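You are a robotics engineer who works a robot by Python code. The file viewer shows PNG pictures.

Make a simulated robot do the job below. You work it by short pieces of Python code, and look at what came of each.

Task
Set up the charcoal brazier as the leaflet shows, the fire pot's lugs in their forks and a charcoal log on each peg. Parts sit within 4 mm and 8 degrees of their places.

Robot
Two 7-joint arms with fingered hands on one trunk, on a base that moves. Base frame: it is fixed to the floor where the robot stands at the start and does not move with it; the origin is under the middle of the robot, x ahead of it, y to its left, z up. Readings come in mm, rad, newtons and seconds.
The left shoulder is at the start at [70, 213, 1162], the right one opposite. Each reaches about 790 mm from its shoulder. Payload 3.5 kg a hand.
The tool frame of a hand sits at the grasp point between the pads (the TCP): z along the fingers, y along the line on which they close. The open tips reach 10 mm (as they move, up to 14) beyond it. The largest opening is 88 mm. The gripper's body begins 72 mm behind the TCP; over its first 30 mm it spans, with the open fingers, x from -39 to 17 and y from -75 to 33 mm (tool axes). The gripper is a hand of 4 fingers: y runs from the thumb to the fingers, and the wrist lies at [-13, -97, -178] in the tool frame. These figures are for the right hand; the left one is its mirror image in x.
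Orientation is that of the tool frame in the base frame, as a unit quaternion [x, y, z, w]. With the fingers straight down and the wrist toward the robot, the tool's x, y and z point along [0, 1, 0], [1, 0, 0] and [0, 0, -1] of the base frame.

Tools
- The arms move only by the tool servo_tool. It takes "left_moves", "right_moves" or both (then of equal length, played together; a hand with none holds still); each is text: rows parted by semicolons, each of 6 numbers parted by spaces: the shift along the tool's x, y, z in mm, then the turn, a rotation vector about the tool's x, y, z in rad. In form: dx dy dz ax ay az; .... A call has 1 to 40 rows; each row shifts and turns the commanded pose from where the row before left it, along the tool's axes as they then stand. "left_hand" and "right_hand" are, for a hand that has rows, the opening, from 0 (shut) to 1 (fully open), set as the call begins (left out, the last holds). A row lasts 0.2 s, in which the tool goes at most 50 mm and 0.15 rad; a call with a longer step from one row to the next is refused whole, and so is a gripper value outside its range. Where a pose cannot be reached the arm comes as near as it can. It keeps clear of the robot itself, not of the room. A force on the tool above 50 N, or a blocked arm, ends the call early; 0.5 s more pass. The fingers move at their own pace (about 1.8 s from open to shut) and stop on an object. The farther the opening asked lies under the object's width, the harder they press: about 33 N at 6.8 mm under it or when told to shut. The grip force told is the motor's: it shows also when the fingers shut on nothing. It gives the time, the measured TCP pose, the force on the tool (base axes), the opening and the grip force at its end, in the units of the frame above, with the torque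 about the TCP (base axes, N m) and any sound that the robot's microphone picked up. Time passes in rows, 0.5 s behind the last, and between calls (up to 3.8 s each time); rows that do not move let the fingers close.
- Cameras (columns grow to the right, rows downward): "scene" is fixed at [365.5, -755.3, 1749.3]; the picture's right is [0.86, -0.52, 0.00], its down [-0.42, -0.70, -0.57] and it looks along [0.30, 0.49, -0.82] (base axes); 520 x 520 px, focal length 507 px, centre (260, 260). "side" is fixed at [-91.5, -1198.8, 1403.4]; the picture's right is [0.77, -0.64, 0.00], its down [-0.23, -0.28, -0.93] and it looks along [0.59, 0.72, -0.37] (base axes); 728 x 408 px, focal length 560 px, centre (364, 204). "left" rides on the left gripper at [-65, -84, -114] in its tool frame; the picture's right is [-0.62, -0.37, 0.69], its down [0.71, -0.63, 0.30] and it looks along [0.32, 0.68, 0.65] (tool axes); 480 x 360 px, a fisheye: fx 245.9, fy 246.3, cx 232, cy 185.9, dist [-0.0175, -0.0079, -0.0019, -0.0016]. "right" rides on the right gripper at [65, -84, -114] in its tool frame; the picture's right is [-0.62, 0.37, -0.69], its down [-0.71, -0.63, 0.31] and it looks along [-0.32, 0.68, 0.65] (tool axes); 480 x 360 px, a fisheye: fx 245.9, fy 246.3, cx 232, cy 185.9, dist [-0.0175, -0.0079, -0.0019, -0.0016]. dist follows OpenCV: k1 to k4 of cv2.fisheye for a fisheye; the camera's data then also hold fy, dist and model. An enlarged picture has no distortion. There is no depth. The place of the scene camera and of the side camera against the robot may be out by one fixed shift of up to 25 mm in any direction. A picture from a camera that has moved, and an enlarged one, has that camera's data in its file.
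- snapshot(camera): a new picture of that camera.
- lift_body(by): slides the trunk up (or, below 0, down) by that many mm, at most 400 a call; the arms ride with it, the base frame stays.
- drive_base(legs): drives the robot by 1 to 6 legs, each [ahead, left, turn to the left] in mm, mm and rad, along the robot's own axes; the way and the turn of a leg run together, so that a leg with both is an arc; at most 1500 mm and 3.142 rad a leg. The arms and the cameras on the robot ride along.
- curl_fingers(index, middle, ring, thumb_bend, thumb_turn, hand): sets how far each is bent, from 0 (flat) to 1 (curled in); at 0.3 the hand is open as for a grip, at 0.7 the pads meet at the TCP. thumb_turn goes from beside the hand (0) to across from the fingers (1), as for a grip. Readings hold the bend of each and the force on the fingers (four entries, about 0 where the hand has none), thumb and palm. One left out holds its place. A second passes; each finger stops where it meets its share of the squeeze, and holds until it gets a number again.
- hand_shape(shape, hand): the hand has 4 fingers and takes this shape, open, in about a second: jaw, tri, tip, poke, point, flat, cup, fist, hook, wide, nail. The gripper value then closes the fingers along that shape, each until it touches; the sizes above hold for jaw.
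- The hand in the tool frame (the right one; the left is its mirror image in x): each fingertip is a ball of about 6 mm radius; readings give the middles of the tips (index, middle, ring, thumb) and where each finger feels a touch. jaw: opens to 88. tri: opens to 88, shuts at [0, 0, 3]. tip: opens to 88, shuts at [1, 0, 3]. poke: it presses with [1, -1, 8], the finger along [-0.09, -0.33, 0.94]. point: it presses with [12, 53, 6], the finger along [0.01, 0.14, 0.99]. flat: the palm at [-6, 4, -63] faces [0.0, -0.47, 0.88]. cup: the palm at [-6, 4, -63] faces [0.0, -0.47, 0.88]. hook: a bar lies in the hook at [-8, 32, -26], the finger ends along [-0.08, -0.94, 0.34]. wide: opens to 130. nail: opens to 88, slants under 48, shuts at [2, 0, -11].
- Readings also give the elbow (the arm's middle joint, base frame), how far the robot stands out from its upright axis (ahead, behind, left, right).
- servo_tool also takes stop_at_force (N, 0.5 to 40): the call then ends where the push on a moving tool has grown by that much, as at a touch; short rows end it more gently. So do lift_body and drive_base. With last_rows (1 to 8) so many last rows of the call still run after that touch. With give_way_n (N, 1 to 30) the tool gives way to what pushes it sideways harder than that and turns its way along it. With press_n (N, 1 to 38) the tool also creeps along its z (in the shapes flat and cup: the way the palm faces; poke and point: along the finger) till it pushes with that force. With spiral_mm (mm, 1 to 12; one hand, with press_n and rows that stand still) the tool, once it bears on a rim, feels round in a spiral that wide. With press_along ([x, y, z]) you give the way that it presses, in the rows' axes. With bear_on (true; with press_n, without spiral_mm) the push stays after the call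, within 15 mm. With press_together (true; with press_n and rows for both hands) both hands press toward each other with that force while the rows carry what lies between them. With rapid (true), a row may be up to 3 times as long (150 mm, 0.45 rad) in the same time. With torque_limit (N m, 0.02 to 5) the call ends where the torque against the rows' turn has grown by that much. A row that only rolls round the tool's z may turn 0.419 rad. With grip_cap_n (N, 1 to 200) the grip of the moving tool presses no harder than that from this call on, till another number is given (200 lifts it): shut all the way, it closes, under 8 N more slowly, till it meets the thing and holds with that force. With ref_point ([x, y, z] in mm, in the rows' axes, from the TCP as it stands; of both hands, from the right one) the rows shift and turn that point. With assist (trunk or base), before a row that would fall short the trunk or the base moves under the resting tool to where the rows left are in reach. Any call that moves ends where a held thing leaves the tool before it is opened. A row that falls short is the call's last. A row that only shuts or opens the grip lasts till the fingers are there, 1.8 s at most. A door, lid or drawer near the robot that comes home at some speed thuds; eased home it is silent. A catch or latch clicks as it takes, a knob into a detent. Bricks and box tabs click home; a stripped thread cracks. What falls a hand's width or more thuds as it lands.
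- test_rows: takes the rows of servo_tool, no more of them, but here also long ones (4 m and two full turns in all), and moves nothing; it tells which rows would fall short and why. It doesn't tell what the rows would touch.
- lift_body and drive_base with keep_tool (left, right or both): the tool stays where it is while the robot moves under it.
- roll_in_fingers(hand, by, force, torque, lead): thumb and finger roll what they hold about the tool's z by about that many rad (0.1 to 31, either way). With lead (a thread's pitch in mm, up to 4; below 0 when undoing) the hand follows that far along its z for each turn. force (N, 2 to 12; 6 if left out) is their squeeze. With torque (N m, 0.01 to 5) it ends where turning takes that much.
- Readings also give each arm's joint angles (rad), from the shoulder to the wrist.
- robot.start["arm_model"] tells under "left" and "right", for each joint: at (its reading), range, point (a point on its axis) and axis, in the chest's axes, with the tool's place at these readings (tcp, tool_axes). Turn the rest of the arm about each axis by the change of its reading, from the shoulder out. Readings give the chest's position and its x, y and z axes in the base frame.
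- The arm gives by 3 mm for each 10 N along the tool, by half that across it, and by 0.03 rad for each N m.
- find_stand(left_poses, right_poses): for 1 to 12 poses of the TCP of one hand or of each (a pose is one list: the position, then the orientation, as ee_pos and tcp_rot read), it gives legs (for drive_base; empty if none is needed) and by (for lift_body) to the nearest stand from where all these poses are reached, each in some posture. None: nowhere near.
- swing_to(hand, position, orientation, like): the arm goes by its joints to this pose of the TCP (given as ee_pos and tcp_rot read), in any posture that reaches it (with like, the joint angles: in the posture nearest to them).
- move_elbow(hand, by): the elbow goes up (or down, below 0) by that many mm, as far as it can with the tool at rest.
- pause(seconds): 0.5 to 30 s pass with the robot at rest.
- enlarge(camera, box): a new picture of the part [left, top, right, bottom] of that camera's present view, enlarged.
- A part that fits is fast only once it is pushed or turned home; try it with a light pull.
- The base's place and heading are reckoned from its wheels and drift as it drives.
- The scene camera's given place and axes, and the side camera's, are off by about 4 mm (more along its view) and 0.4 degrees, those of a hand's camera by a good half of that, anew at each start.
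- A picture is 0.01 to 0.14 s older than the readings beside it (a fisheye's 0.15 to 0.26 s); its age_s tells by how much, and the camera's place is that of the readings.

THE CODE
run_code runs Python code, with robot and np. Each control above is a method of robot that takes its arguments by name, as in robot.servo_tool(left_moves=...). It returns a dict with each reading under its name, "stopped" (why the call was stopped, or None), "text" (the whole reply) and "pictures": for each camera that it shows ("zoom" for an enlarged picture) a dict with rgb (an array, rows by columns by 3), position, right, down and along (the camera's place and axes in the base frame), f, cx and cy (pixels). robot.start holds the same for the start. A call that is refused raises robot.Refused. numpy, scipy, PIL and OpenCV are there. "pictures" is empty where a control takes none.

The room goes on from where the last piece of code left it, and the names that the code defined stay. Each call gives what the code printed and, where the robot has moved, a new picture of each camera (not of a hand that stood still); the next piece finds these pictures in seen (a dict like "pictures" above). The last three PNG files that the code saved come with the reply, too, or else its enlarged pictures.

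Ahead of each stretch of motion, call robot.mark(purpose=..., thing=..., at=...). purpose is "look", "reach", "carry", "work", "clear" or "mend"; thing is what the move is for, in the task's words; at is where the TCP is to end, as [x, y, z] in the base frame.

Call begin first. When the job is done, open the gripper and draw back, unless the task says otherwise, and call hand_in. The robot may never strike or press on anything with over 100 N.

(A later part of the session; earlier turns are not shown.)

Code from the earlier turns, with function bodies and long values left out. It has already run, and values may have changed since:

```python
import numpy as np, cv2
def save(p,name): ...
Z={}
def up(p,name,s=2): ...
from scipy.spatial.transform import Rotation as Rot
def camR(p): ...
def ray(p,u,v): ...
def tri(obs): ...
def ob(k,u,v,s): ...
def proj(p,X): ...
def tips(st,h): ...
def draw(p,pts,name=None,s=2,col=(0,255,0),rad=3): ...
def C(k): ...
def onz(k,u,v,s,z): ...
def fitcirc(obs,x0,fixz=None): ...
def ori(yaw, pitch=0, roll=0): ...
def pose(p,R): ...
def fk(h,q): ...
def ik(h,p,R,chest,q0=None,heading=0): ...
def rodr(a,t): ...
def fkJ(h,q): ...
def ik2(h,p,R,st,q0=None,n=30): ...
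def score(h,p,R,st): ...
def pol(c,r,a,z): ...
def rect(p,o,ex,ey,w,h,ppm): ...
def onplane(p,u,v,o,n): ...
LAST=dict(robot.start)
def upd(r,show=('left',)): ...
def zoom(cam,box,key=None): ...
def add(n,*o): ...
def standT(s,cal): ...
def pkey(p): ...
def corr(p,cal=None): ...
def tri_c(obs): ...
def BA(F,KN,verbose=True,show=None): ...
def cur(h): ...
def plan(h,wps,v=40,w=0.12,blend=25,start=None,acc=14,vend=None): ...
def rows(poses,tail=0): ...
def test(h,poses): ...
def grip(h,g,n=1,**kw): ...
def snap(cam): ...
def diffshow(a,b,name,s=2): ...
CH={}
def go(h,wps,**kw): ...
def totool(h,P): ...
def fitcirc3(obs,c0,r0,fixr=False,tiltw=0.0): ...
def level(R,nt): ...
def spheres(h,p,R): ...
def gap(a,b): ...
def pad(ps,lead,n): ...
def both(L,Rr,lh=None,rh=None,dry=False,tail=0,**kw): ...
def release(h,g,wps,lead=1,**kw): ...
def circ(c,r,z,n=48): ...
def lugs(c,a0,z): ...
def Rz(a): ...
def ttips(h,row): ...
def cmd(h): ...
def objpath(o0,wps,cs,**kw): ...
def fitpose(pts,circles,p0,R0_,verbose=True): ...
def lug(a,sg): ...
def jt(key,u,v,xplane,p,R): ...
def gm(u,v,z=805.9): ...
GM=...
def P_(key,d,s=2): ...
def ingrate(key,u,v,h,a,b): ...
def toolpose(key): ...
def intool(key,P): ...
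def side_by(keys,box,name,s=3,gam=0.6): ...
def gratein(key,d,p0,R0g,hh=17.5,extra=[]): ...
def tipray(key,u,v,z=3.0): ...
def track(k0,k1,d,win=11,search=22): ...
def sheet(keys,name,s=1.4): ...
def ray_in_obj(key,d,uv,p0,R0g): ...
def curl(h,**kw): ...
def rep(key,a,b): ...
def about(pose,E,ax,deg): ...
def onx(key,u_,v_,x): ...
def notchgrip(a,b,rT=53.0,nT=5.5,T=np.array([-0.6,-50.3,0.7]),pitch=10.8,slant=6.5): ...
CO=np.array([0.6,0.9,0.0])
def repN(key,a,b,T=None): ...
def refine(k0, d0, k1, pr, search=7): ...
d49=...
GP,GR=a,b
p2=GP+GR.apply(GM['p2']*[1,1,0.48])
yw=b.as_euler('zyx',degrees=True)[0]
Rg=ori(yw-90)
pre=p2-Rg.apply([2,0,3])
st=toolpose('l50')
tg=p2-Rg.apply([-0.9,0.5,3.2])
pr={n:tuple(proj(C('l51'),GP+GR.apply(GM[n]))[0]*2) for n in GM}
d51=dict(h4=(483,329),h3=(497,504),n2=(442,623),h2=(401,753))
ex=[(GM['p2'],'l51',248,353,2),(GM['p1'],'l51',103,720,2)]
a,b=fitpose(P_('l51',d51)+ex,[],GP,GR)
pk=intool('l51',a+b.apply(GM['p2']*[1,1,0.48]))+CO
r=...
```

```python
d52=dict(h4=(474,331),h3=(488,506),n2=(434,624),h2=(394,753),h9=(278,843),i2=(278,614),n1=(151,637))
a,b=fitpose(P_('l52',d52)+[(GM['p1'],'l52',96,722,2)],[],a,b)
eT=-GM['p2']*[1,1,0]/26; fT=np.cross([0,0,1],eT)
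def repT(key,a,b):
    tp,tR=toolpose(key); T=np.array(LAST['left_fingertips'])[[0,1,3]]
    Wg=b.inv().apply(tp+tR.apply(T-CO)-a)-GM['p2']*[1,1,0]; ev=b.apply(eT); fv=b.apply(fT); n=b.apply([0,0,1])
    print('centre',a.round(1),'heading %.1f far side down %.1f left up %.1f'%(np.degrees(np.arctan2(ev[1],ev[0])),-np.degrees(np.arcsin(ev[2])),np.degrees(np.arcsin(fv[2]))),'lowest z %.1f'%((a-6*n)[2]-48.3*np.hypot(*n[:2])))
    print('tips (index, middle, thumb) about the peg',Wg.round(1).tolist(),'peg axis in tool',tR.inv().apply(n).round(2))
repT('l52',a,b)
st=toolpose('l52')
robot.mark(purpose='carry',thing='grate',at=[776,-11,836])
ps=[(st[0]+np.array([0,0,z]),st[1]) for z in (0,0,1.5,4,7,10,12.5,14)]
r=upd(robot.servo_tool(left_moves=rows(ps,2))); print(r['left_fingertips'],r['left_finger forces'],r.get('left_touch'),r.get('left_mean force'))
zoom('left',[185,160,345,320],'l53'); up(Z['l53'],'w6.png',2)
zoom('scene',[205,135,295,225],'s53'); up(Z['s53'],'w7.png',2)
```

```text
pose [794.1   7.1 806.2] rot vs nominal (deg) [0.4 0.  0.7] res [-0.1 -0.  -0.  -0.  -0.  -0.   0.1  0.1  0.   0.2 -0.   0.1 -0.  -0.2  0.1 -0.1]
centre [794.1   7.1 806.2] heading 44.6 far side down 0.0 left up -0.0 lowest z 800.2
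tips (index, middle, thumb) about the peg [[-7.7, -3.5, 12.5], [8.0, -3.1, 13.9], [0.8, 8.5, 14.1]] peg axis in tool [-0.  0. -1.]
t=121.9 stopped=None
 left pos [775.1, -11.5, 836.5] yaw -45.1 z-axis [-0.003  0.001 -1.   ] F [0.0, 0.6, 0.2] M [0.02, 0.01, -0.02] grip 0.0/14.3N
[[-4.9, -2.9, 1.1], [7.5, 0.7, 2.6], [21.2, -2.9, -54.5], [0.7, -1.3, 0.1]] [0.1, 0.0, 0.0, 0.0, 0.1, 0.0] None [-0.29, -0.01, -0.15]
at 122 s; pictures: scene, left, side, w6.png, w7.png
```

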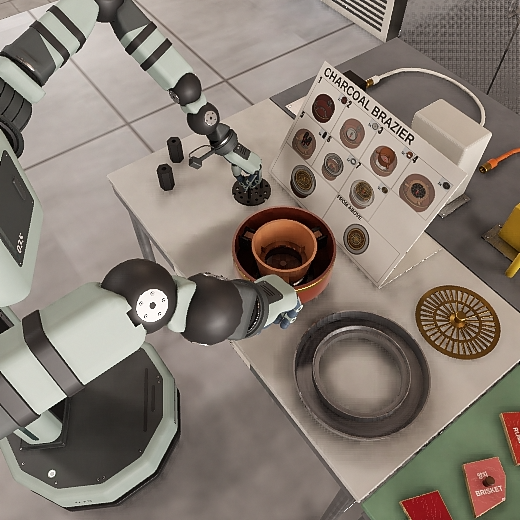

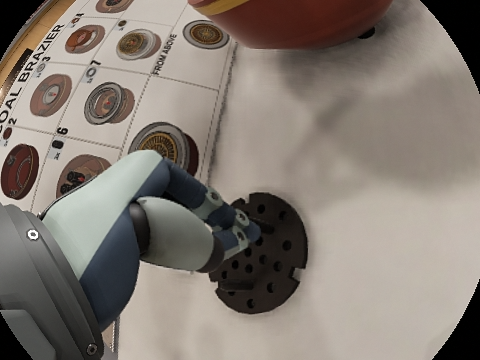

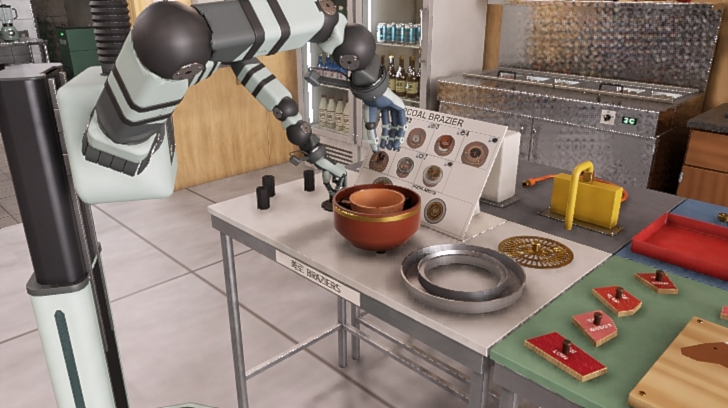

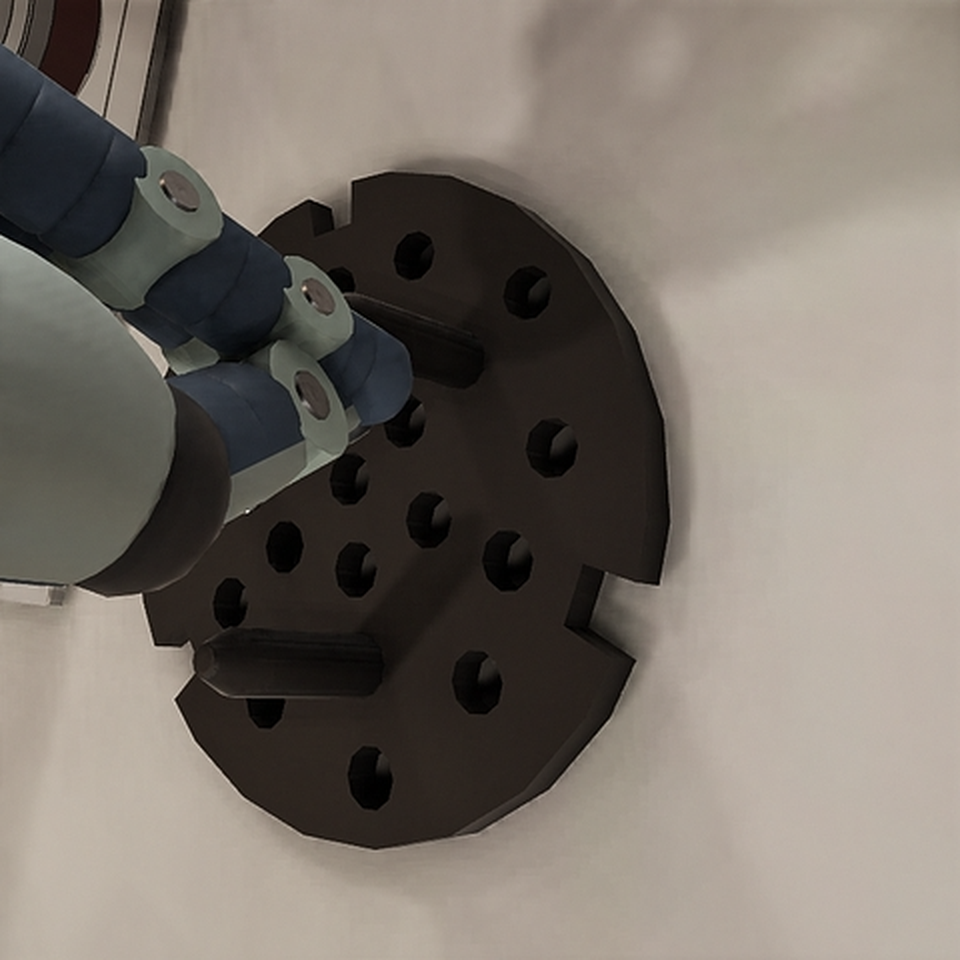

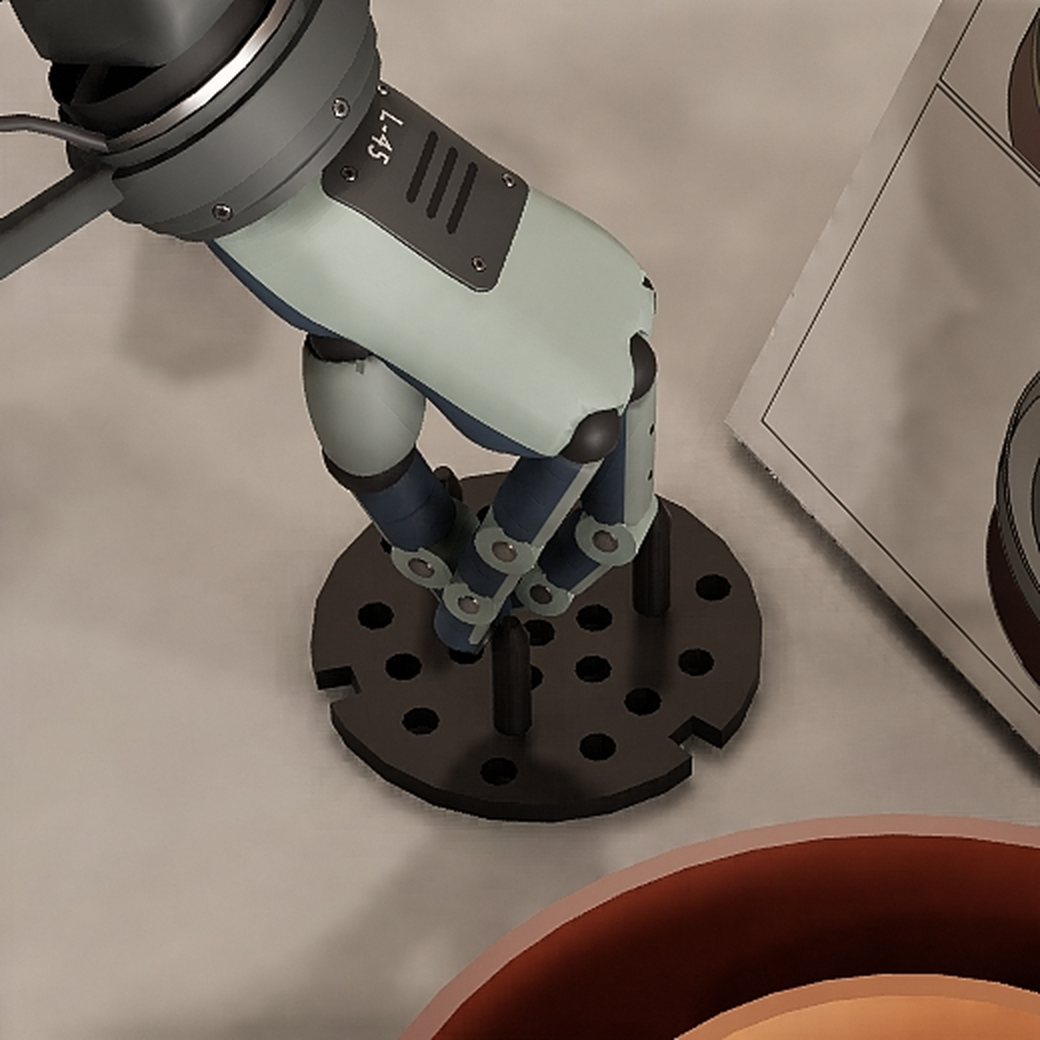

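```python
d53=dict(h4=(527,292),h5=(414,256),h3=(552,447),n2=(507,561),h2=(477,682),h9=(370,777),i2=(356,569),n1=(231,602),c=(350,479),i1=(284,546))
a,b=fitpose(P_('l53',d53)+[(GM['p1'],'l53',206,662,2)],[],a,b); GP,GR=a,b; print(toolpose('l53')[0],b.as_euler('zyx',degrees=True))
for n in ('p1','p2','p3'): print(n,(a+b.apply(GM[n])).round(1),intool('l53',a+b.apply(GM[n])).round(1))
print('thumb IP open/loaded',onx('l45',336,585,-7.5),onx('l48',341,582,-8.5))
zoom('scene',[90,150,230,290],'s_edge'); 
draw(C('s_edge'),np.array([[505,y,800.] for y in range(-200,260,50)]),'x1.png')
for yy in (40,0,-40,-80):
  for cz in (1162,1270):
    R=ori(-21,15); p=np.array([545,yy,806.])
    q,e,mg,P=ik2('left',p,R,(186,-44,cz,-25.4),LAST['left_joint angles']); print(yy,cz,q.round(2),round(e,1),round(mg,2))
```

```text
pose [795.2  -0.3 804.5] rot vs nominal (deg) [-0.2  0.1  2.8] res [-0.1  0.1 -0.1 -0.1 -0.1  0.2  0.1 -0.1  0.1  0.   0.1  0.3 -0.1 -0.   0.   0.  -0.1 -0.2  0.1 -0.1  0.  -0.2]
[776.15364325 -11.94441832 836.30801192] [47.44727729  0.10694548 -0.18730445]
p1 [787.4  24.6 835. ] [ 33.8 -17.9   1.3]
p2 [777.7 -19.3 835.1] [-4.2  6.3  1.2]
p3 [820.6  -5.8 835. ] [35.8 27.1  1.2]
thumb IP open/loaded [ -7.5 -47.8 -15.2] [ -8.5 -48.  -15.5]
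40 1162 [-0.3   0.98  1.99  2.51 -1.4   0.72 -3.  ] 22.0 0.0
40 1270 [ 0.11  0.96  1.48  2.09 -1.34  0.67 -2.58] 0.0 0.13
0 1162 [ 1.48  0.67  0.58  2.51  0.55  1.75 -0.25] 7.5 0.0
0 1270 [ 0.07  0.83  1.59  2.07 -1.34  0.72 -2.71] 0.0 0.13
-40 1162 [ 1.4   0.67  0.73  2.48  0.34  1.73 -0.56] 0.0 0.03
-40 1270 [ 1.3   0.29  0.44  2.1   0.27  1.65 -0.2 ] 0.0 0.35
-80 1162 [ 1.27  0.65  0.91  2.41  0.2   1.74 -0.82] 0.0 0.1
-80 1270 [ 1.22  0.35  0.66  2.04  0.36  1.63 -0.32] 0.0 0.38
at 122 s; pictures: x1.png
```

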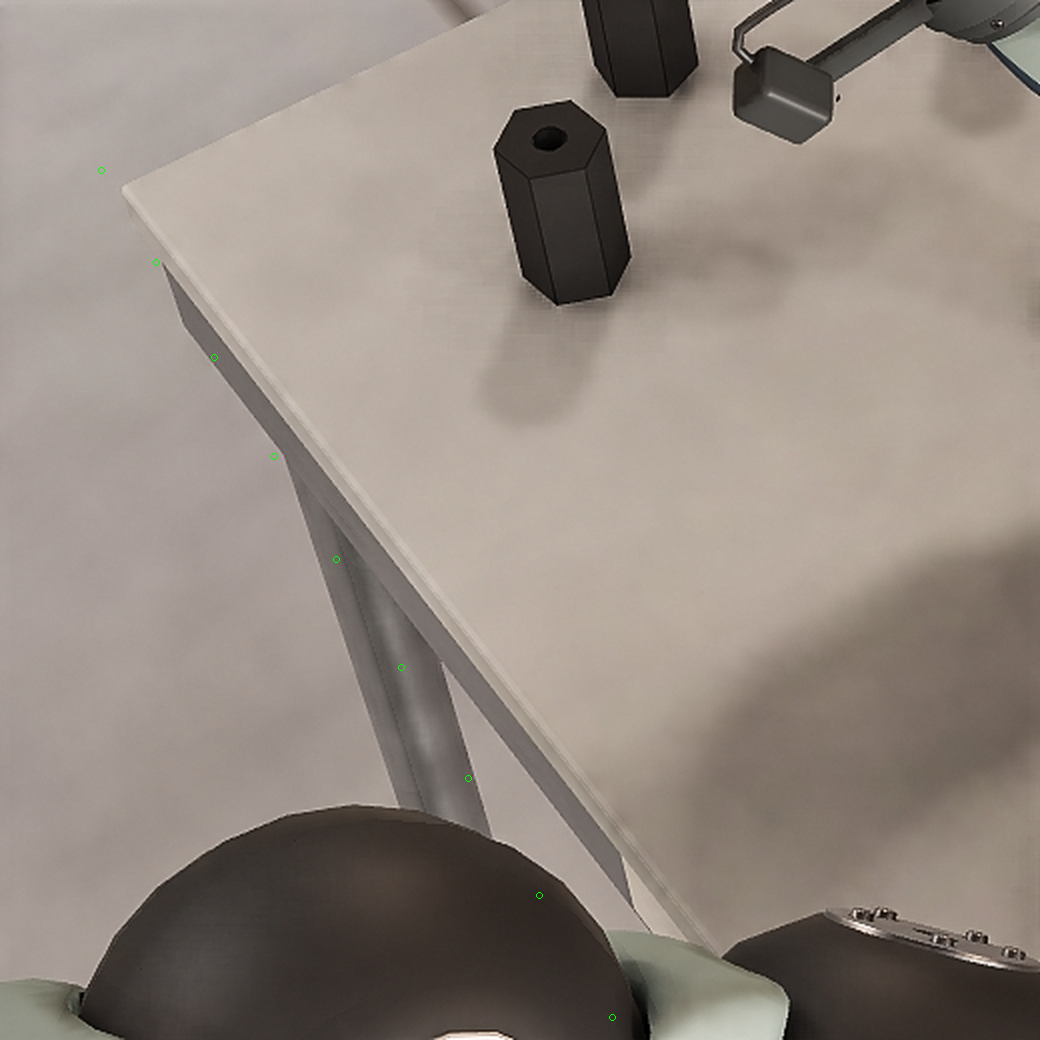

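```python
zoom('scene',[140,215,200,275],'s_edge2'); up(Z['s_edge2'],'x2.png',2)
zoom('side',[200,190,340,290],'d_edge'); up(Z['d_edge'],'x3.png',2)
for uv in ((130,187),(400,537),(660,880)): print(onz('s_edge',*uv,2,800).round(1))
```

```text
[510.4 237.5 800. ]
[526.  48. 800.]
[ 538.3 -113.9  800. ]
at 122 s; pictures: x2.png, x3.png
```

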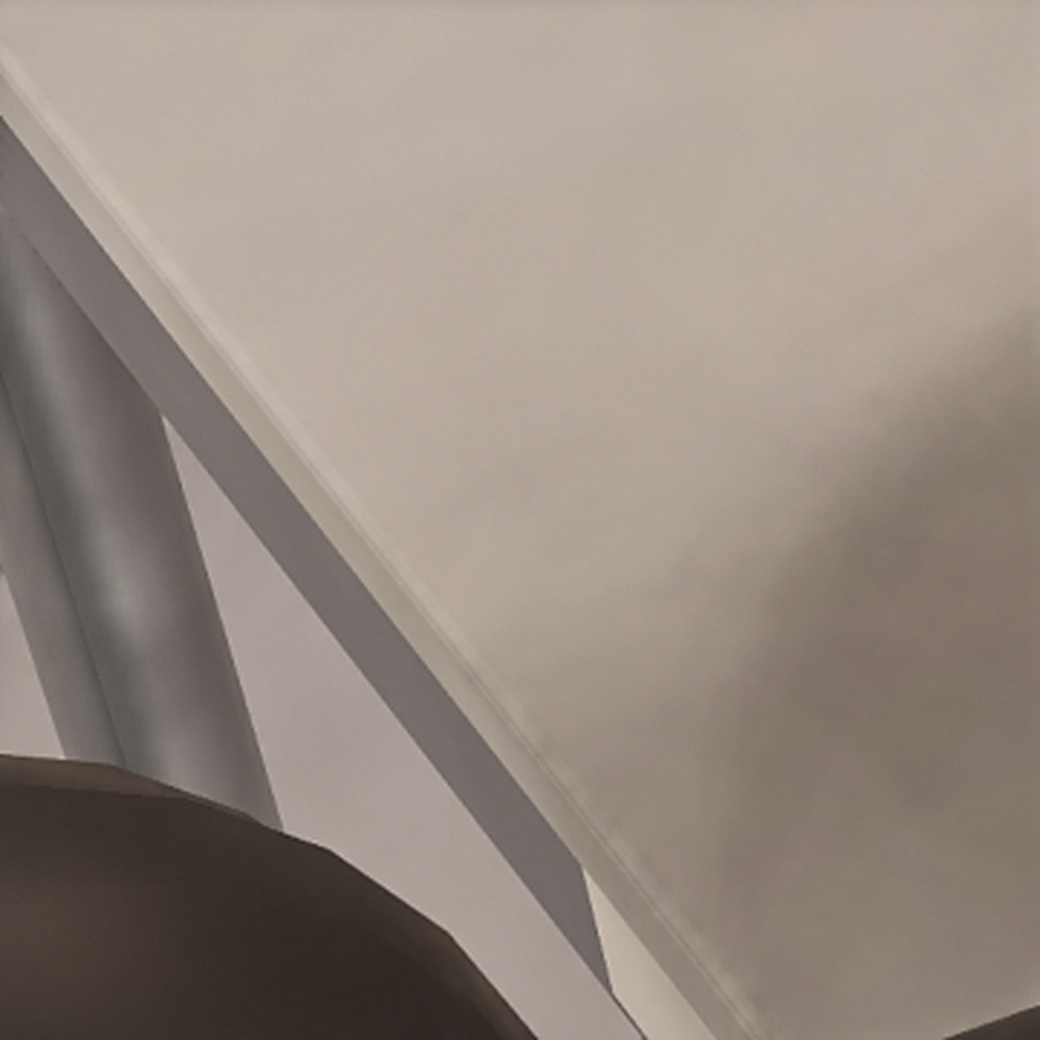

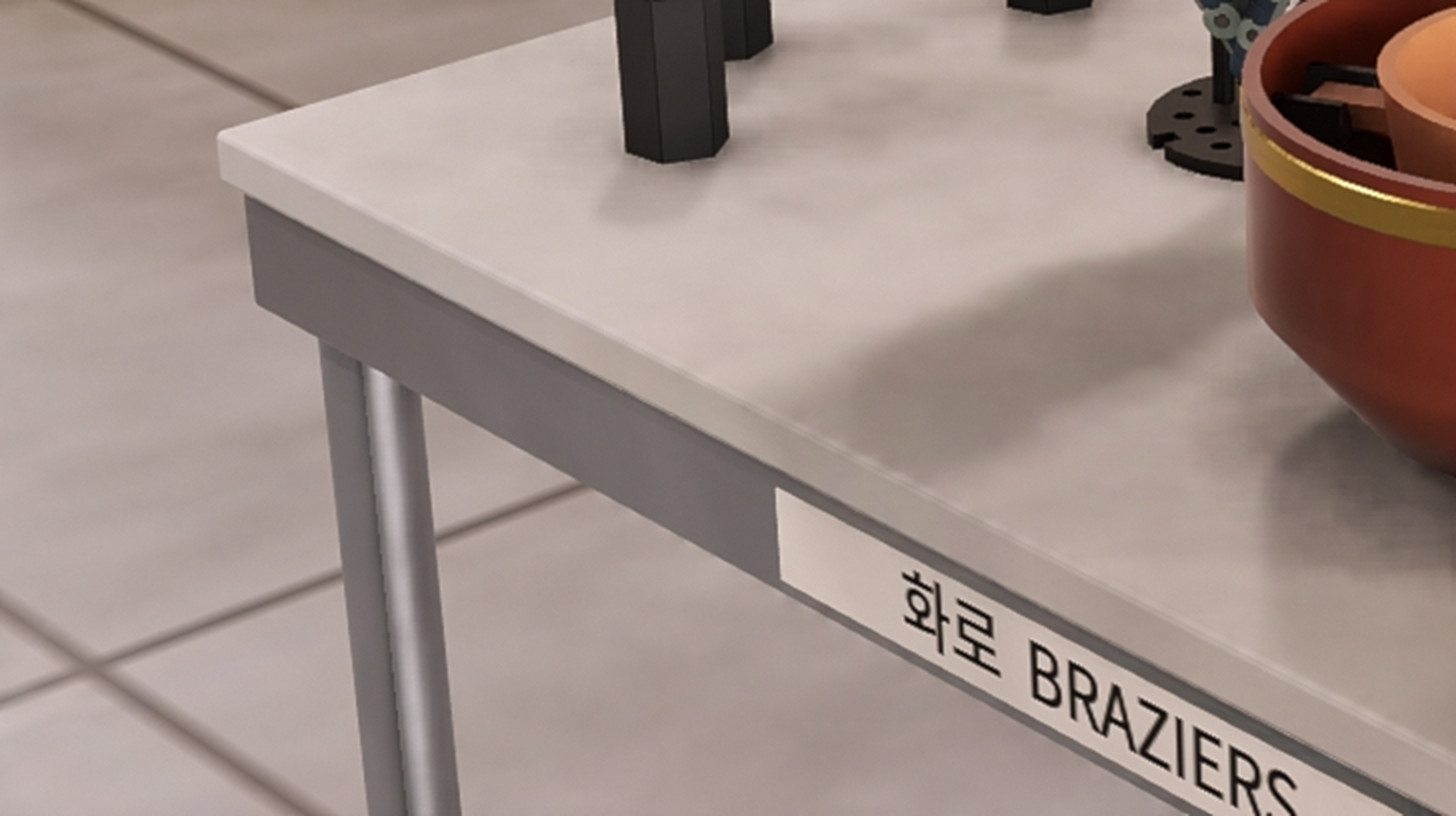

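```python
for uv in ((0,72),(370,548),(745,1030)): print(onz('s_edge2',*uv,2,797.5).round(1))
p3=GP+GR.apply(GM['p3']*[1,1,0.45]); yw=GR.as_euler('zyx',degrees=True)[0]; Rg=ori(yw-60)
tg=p3-Rg.apply([-0.6,-0.5,3.2]); print(tg)
robot.mark(purpose='mend',thing='grate',at=tg.round().tolist())
r=upd(robot.lift_body(by=100)); print(r['chest position'])
zoom('left',[185,160,345,320],'l54'); st=toolpose('l54'); print(st[0])
ps=plan('left',[(tg+[0,0,40],Rg),(tg,Rg)],start=st,v=25,w=0.12,acc=10,blend=20)
t=robot.test_rows(left_moves=rows(ps))['text']; print(len(ps)-1,t[:100])
CH.pop('left',None)
r=upd(robot.servo_tool(left_moves=rows(ps,1),left_hand=0.25)); print(r['left_fingertips'],r['left_finger forces'])
zoom('left',[185,160,385,360],'l55')
pr={n:tuple(proj(C('l55'),GP+GR.apply(GM[n]))[0]*2) for n in GM}
print({n:tuple(np.round(v).astype(int).tolist()) for n,v in pr.items()})
draw(C('l55'),np.array([GP+GR.apply(v) for v in GM.values()]),'y1.png')
```

```text
[522.5  63.7 797.5]
[531.2 -36.9 797.5]
[ 539.4 -131.3  797.5]
[821.2026426   -5.42142273 821.43062155]
t=123.7 stopped=None
 left pos [776.1, -12.7, 935.6] yaw -45.1 z-axis [-0.003  0.001 -1.   ] F [0.4, -0.2, -0.2] M [-0.01, 0.0, 0.03] grip 0.0/14.0N
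[191.6, -43.0, 1260.3]
[777.44703248 -11.45774253 935.53519776]
10 every row is in reach
left fingertips at the last pose, as now bent (base frame): [[816.0, -10.0, 82
t=126.2 stopped=None
 left pos [820.1, -7.3, 822.4] yaw -12.3 z-axis [ 0.  0. -1.] F [-0.8, 0.4, -0.4] M [0.01, -0.01, -0.02] grip 19.9/0.0N
[[-6.9, 17.2, 3.9], [8.3, 17.4, 3.5], [21.4, -6.0, -45.4], [0.1, -17.7, 2.3]] [0.0, 0.0, 0.0, 0.1, 0.0, 0.0]
{'c': (346, 369), 'h1': (223, 465), 'h2': (374, 593), 'h3': (519, 487), 'h4': (564, 348), 'h5': (479, 239), 'h6': (339, 187), 'h7': (256, 212), 'h8': (220, 304), 'n1': (226, 381), 'n2': (439, 534), 'n3': (402, 217), 'i1': (278, 376), 'i2': (321, 437), 'i3': (408, 363), 'i4': (376, 287), 'i5': (313, 312), 'p1': (179, 511), 'p2': (378, 337), 'p3': (180, 232), 'N1+': (165, 410), 'N1-': (166, 364), 'N2+': (537, 643), 'N2-': (486, 676), 'N3+': (412, 121), 'N3-': (457, 132), 'h9': (270, 580)}
at 126 s; pictures: scene, right, left, side, y1.png
```

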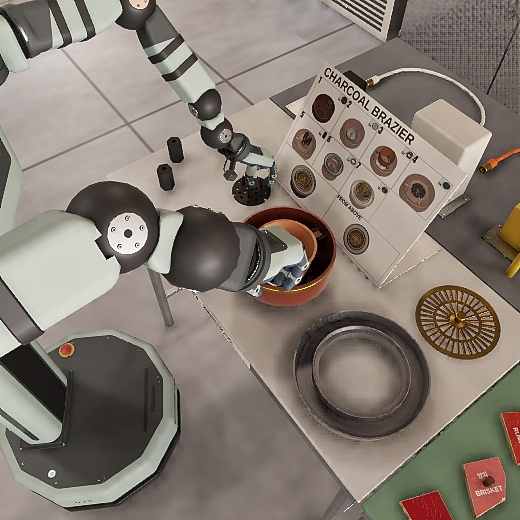

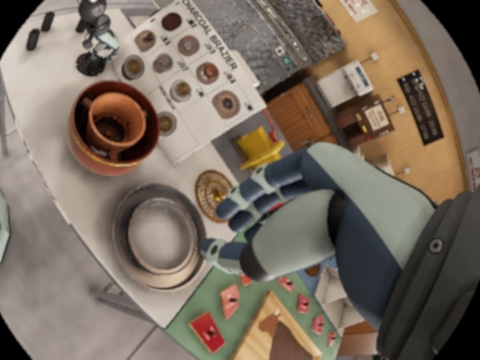

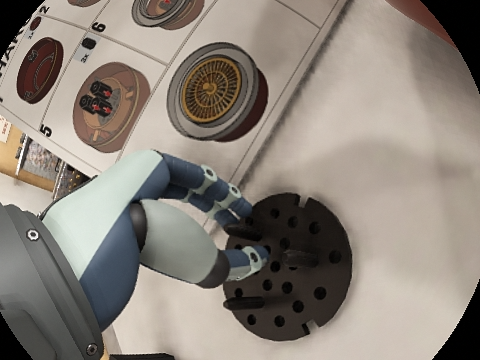

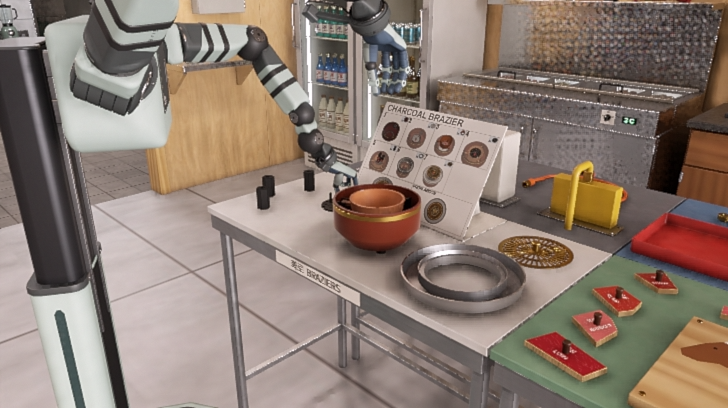

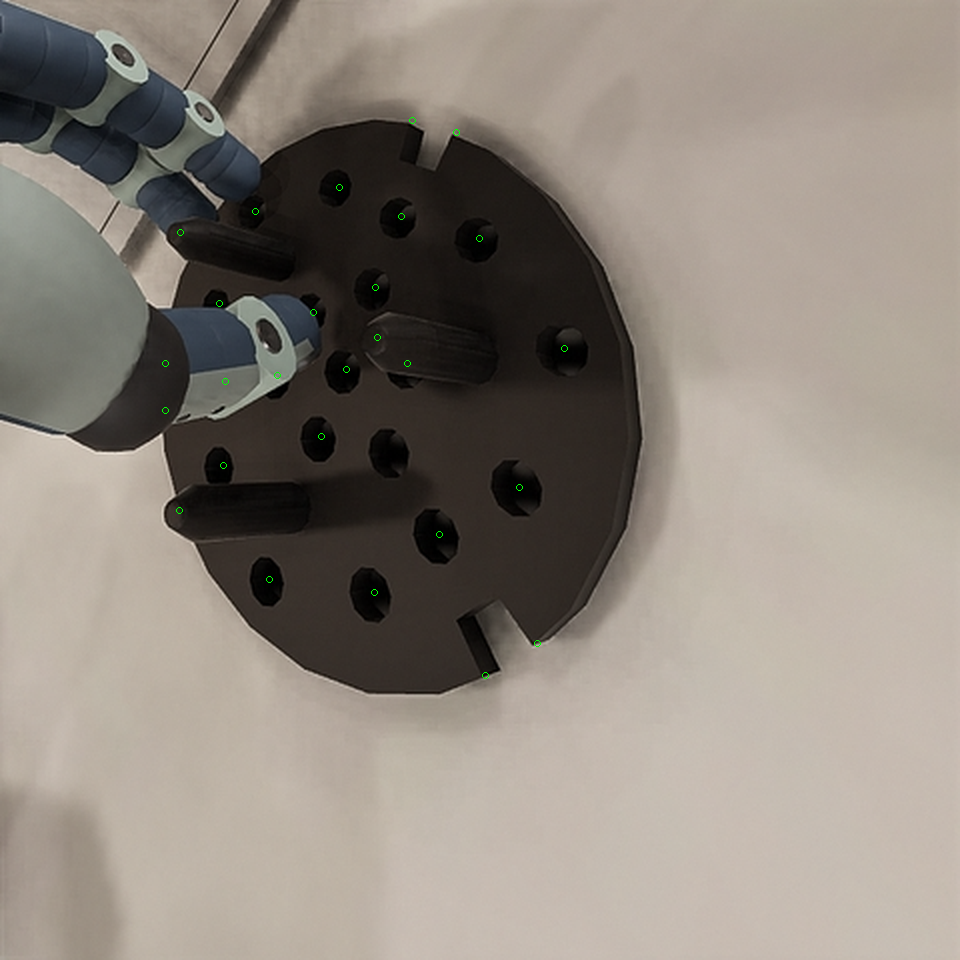

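```python
d55=dict(h4=(562,350),h5=(476,240),h6=(335,188),n3=(398,218),i4=(372,289),c=(342,371),h3=(516,488),n2=(436,536),h2=(370,594),h9=(267,581),i2=(318,439),h1=(219,466))
a,b=fitpose(P_('l55',d55)+[(GM['p1'],'l55',176,513,2),(GM['p2'],'l55',375,339,2)],[],GP,GR)
pk=intool('l55',a+b.apply(GM['p3']*[1,1,0.45]))+CO; print('peg in tool',pk.round(1))
if abs(pk[0]-0.3)<1.8:
    r=grip('left',0.0,n=2,grip_cap_n=6.5); print(r.get('left_touch'))
```

```text
pose [795.3   0.2 805. ] rot vs nominal (deg) [ 0.2 -0.5  0.1] res [-0.2 -0.  -0.   0.   0.1  0.  -0.  -0.  -0.  -0.1  0.1 -0.1 -0.   0.1 -0.  -0.1  0.2  0.  -0.2  0.  -0.1 -0.2  0.   0.1 -0.   0.1  0.   0. ]
peg in tool [0.3 1.2 3.1]
t=127.7 stopped=None
 left pos [820.0, -7.2, 822.7] yaw -12.3 z-axis [ 0.     0.003 -1.   ] F [0.7, 0.2, -1.0] M [0.02, 0.0, 0.0] grip 0.0/4.4N
  tips [[-6.7, 2.2, 3.0], [6.6, 4.9, 4.8], [21.6, -5.4, -49.8], [1.0, -8.5, 3.0]] [4.6, 3.9, 0.1, 0.0, 5.6, 0.1] [0.69, 0.7, 0.98, 0.69, 1.0]
  > left joints allow a turn about the tool's z of: [1.745, -1.222]
[[-3.0, 1.1, 2.6], [3.9, 3.2, 4.6], None, [-0.7, -4.1, 2.9]]
at 128 s; pictures: scene, left, side
```

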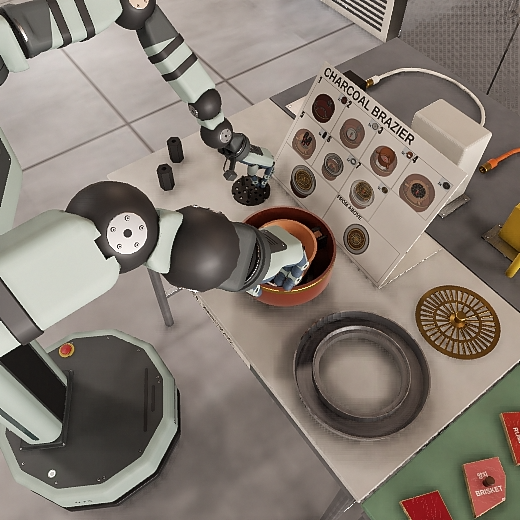

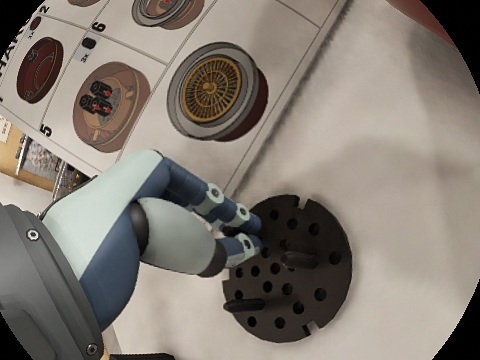

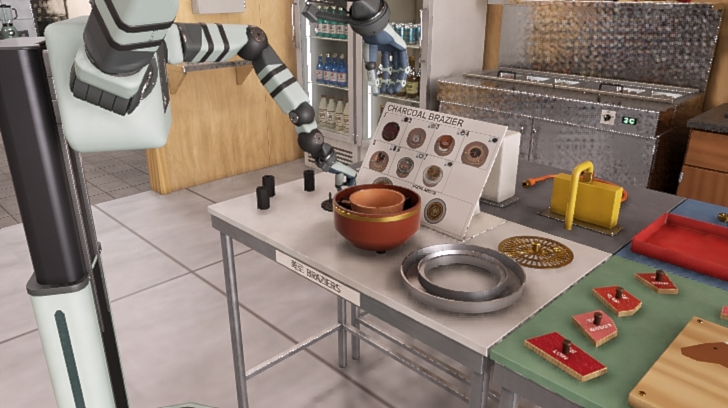

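```python
zoom('left',[185,160,385,360],'l56'); st=toolpose('l56')
d56=refine('l55',d55,'l56',d55,10); a,b=fitpose(P_('l56',d56),[],a,b)
q=about(st,a,np.array([0,0,1.]),5.0); q=(q[0]+np.array([562.5,-25,a[2]])-a,q[1]); print(q[0])
ps=plan('left',[q],start=st,v=22,acc=6,vend=4)
hook=(np.array([562,-27,804.]),ori(-13,15))
t=robot.test_rows(left_moves=rows(ps+plan('left',[hook],start=q)[1:]))['text']; print(len(ps)-1,t[:200])
if 'every row is in reach' in t:
    robot.mark(purpose='carry',thing='grate',at=q[0].round().tolist())
    r=upd(robot.servo_tool(left_moves=rows(ps))); print(r['left_fingertips'],r['left_finger forces'],r['left_joint angles'])
    zoom('left',[185,160,385,360],'l57'); up(Z['l57'],'y2.png',2)
    zoom('side',[220,190,340,290],'d57'); up(Z['d57'],'y3.png',2)
```

```text
pose [794.4   1.3 805.3] rot vs nominal (deg) [ 0.  -0.4  0.7] res [-0.1  0.  -0.1  0.1  0.2 -0.1 -0.  -0.  -0.  -0.1  0.1 -0.  -0.   0.2 -0.  -0.2  0.3  0.1 -0.1 -0.  -0.1 -0.1 -0.   0.2]
[588.67503494 -28.91146217 822.29697694]
15 every row is in reach
left fingertips at the last pose, as now bent (base frame): [[563.0, -36.0, 801.0], [569.0, -23.0, 801.0], [548.0, -4.0, 850.0], [555.0, -26.0, 798.0]]
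t=131.2 stopped=None
 left pos [587.7, -30.5, 822.3] yaw -7.4 z-axis [ 0.003  0.005 -1.   ] F [0.6, 0.9, 0.2] M [0.05, -0.06, -0.04] grip 0.0/4.8N
[[-7.2, 0.1, 3.3], [7.9, 7.2, 3.8], [20.8, -2.6, -54.4], [1.0, -6.6, 2.8]] [3.0, 5.8, 0.0, 0.0, 4.4, 0.0] [1.353, 0.389, 0.864, 2.101, 1.443, 1.122, 0.735]
at 131 s; pictures: scene, left, side, y2.png, y3.png
```

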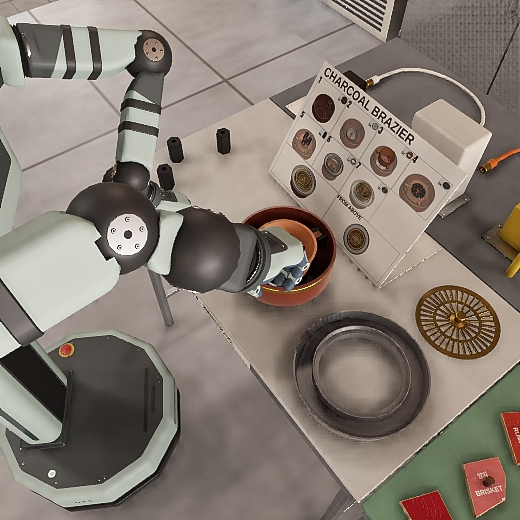

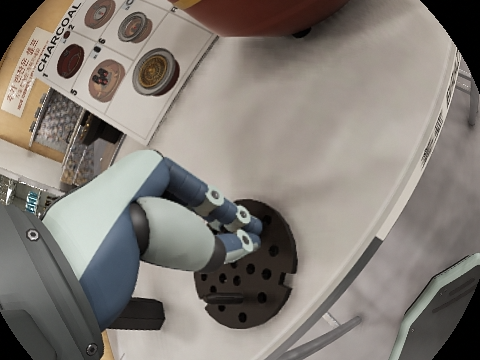

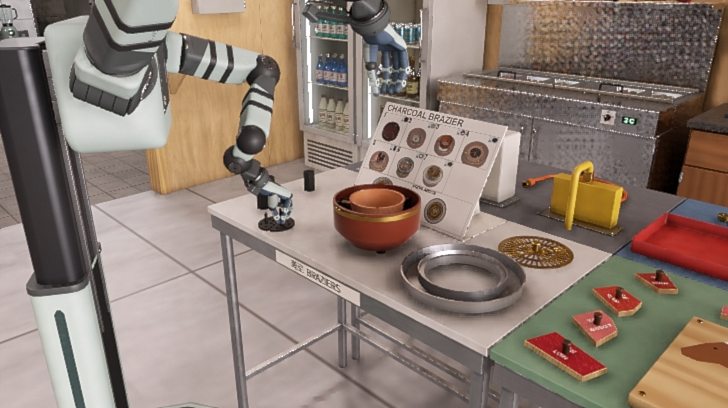

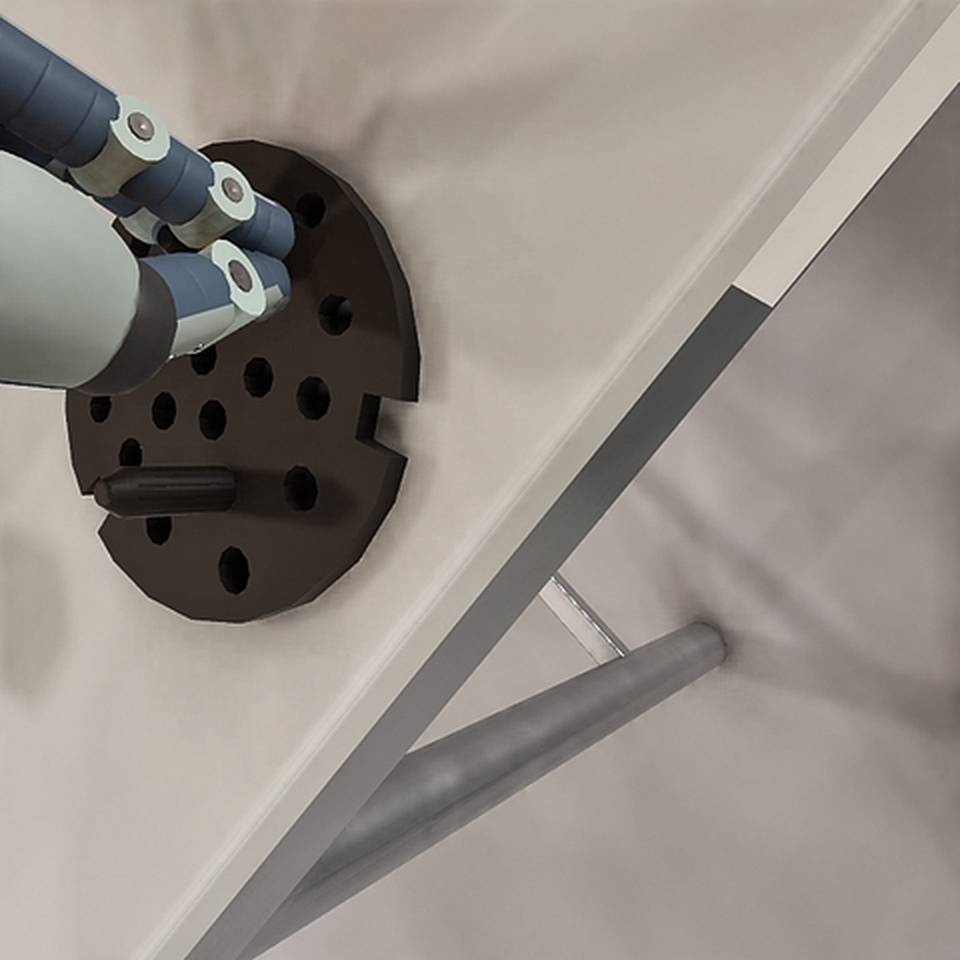

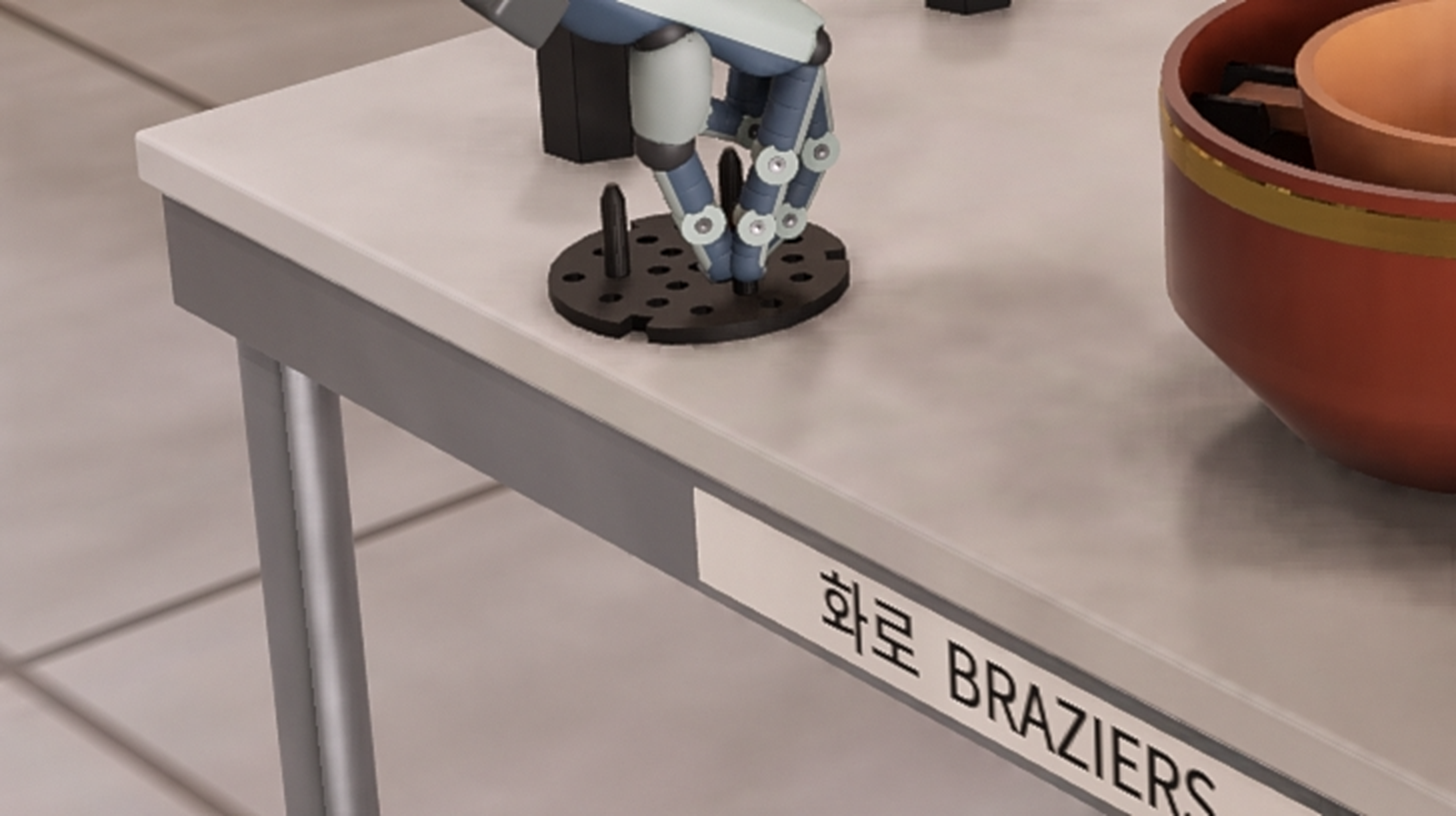

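```python
d57=dict(h7=(310,210),h6=(336,314),n3=(313,398),h5=(301,488),h4=(234,570),i4=(258,377),i3=(212,420))
a,b=fitpose(P_('l57',d57)+[(GM['p2'],'l57',103,493,2)],[],np.array([592,-3,805.]),Rot.from_euler('z',-42,degrees=True))
print(b.as_euler('zyx',degrees=True),toolpose('l57')[0])
for n in ('p1','p2','p3'): print(n,(a+b.apply(GM[n])).round(1))
zt=a[2]-6
EDGE=np.array([onz('l57',*uv,2,zt-2) for uv in ((150,945),(430,600),(600,385),(890,25))]); print(EDGE.round(1))
print(np.array([onz('l57',*uv,2,zt) for uv in ((135,950),(420,595),(590,378),(880,20))]).round(1))
draw(C('l57'),np.array([a+b.apply(v) for v in GM.values()]),'y4.png')
```

```text
pose [590.1  -0.5 806. ] rot vs nominal (deg) [ 0.2 -0.1 15.2] res [-0.2 -0.  -0.1  0.1  0.1 -0.  -0.   0.1 -0.1  0.1  0.1 -0.1  0.1 -0.1  0.1 -0.1]
[-26.8370677   -0.10631439   0.18800469] [589.8097728  -27.82195284 822.43812911]
p1 [611.8  13.7 836.6]
p2 [566.8  11.2 836.5]
p3 [591.4 -26.5 836.5]
[[ 523.2   79.2  798. ]
 [ 530.7   -9.5  798. ]
 [ 535.   -55.2  798. ]
 [ 540.6 -120.7  798. ]]
[[ 523.9   81.1  800. ]
 [ 531.7   -9.6  800. ]
 [ 536.1  -55.3  800. ]
 [ 541.3 -120.2  800. ]]
at 131 s; pictures: y4.png
```

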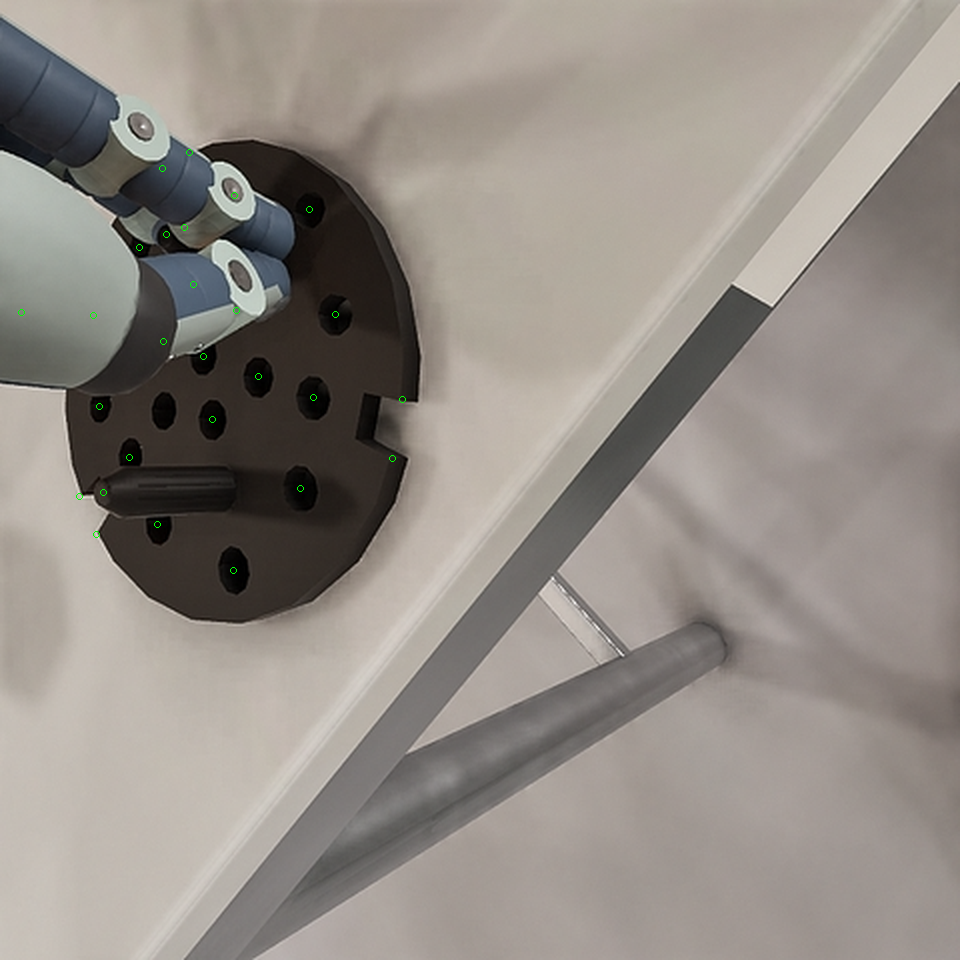

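```python
st=toolpose('l57'); P3=a+b.apply(GM['p3']*[1,1,0.45])
q=about(st,P3,np.array([0,0,1.]),-14.0); q=(q[0]+[-40,0,0],q[1])
ps=plan('left',[q],start=st,v=10,acc=5,vend=4)
t=robot.test_rows(left_moves=rows(ps))['text']; print(len(ps)-1,t[:100])
if 'every row is in reach' in t:
    robot.mark(purpose='carry',thing='grate',at=q[0].round().tolist())
    r=upd(robot.servo_tool(left_moves=rows(ps))); print(r['left_fingertips'],r['left_finger forces'],r['left_joint angles'])
    zoom('left',[185,160,385,360],'l58')
    Q=Rot.from_euler('z',-28,degrees=True); a2=P3+[-40,0,0]+Q.apply(a-P3); b2=Q*b
    print({n:tuple((proj(C('l58'),a2+b2.apply(v))[0]*2).round().astype(int).tolist()) for n,v in GM.items()})
    draw(C('l58'),np.array([a2+b2.apply(v) for v in GM.values()]),'y5.png')
    zoom('side',[220,190,340,290],'d58'); up(Z['d58'],'y6.png',2)
```

```text
6 every row is in reach
left fingertips at the last pose, as now bent (base frame): [[546.0, -36.0, 81
t=132.9 stopped=None
 left pos [548.4, -29.7, 821.6] yaw -21.4 z-axis [-0.     0.007 -1.   ] F [1.1, 0.2, 0.1] M [0.1, -0.05, 0.03] grip 0.0/4.7N
[[-7.2, 0.1, 3.3], [9.0, 6.6, 3.5], [20.7, -4.5, -53.5], [0.0, -5.9, 1.2]] [4.6, 7.6, 0.1, 0.1, 4.9, 0.1] [1.407, 0.265, 0.661, 2.215, 1.311, 1.246, 0.682]
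{'c': (191, 338), 'h1': (149, 210), 'h2': (88, 353), 'h3': (123, 480), 'h4': (183, 545), 'h5': (257, 493), 'h6': (322, 339), 'h7': (317, 226), 'h8': (247, 188), 'n1': (195, 205), 'n2': (108, 410), 'n3': (285, 413), 'i1': (193, 264), 'i2': (157, 311), 'i3': (189, 401), 'i4': (238, 375), 'i5': (229, 304), 'p1': (22, 267), 'p2': (69, 470), 'p3': (165, 241), 'N1+': (183, 137), 'N1-': (212, 128), 'N2+': (68, 470), 'N2-': (59, 430), 'N3+': (368, 443), 'N3-': (347, 496), 'h9': (96, 263)}
at 133 s; pictures: scene, left, side, y5.png, y6.png
```

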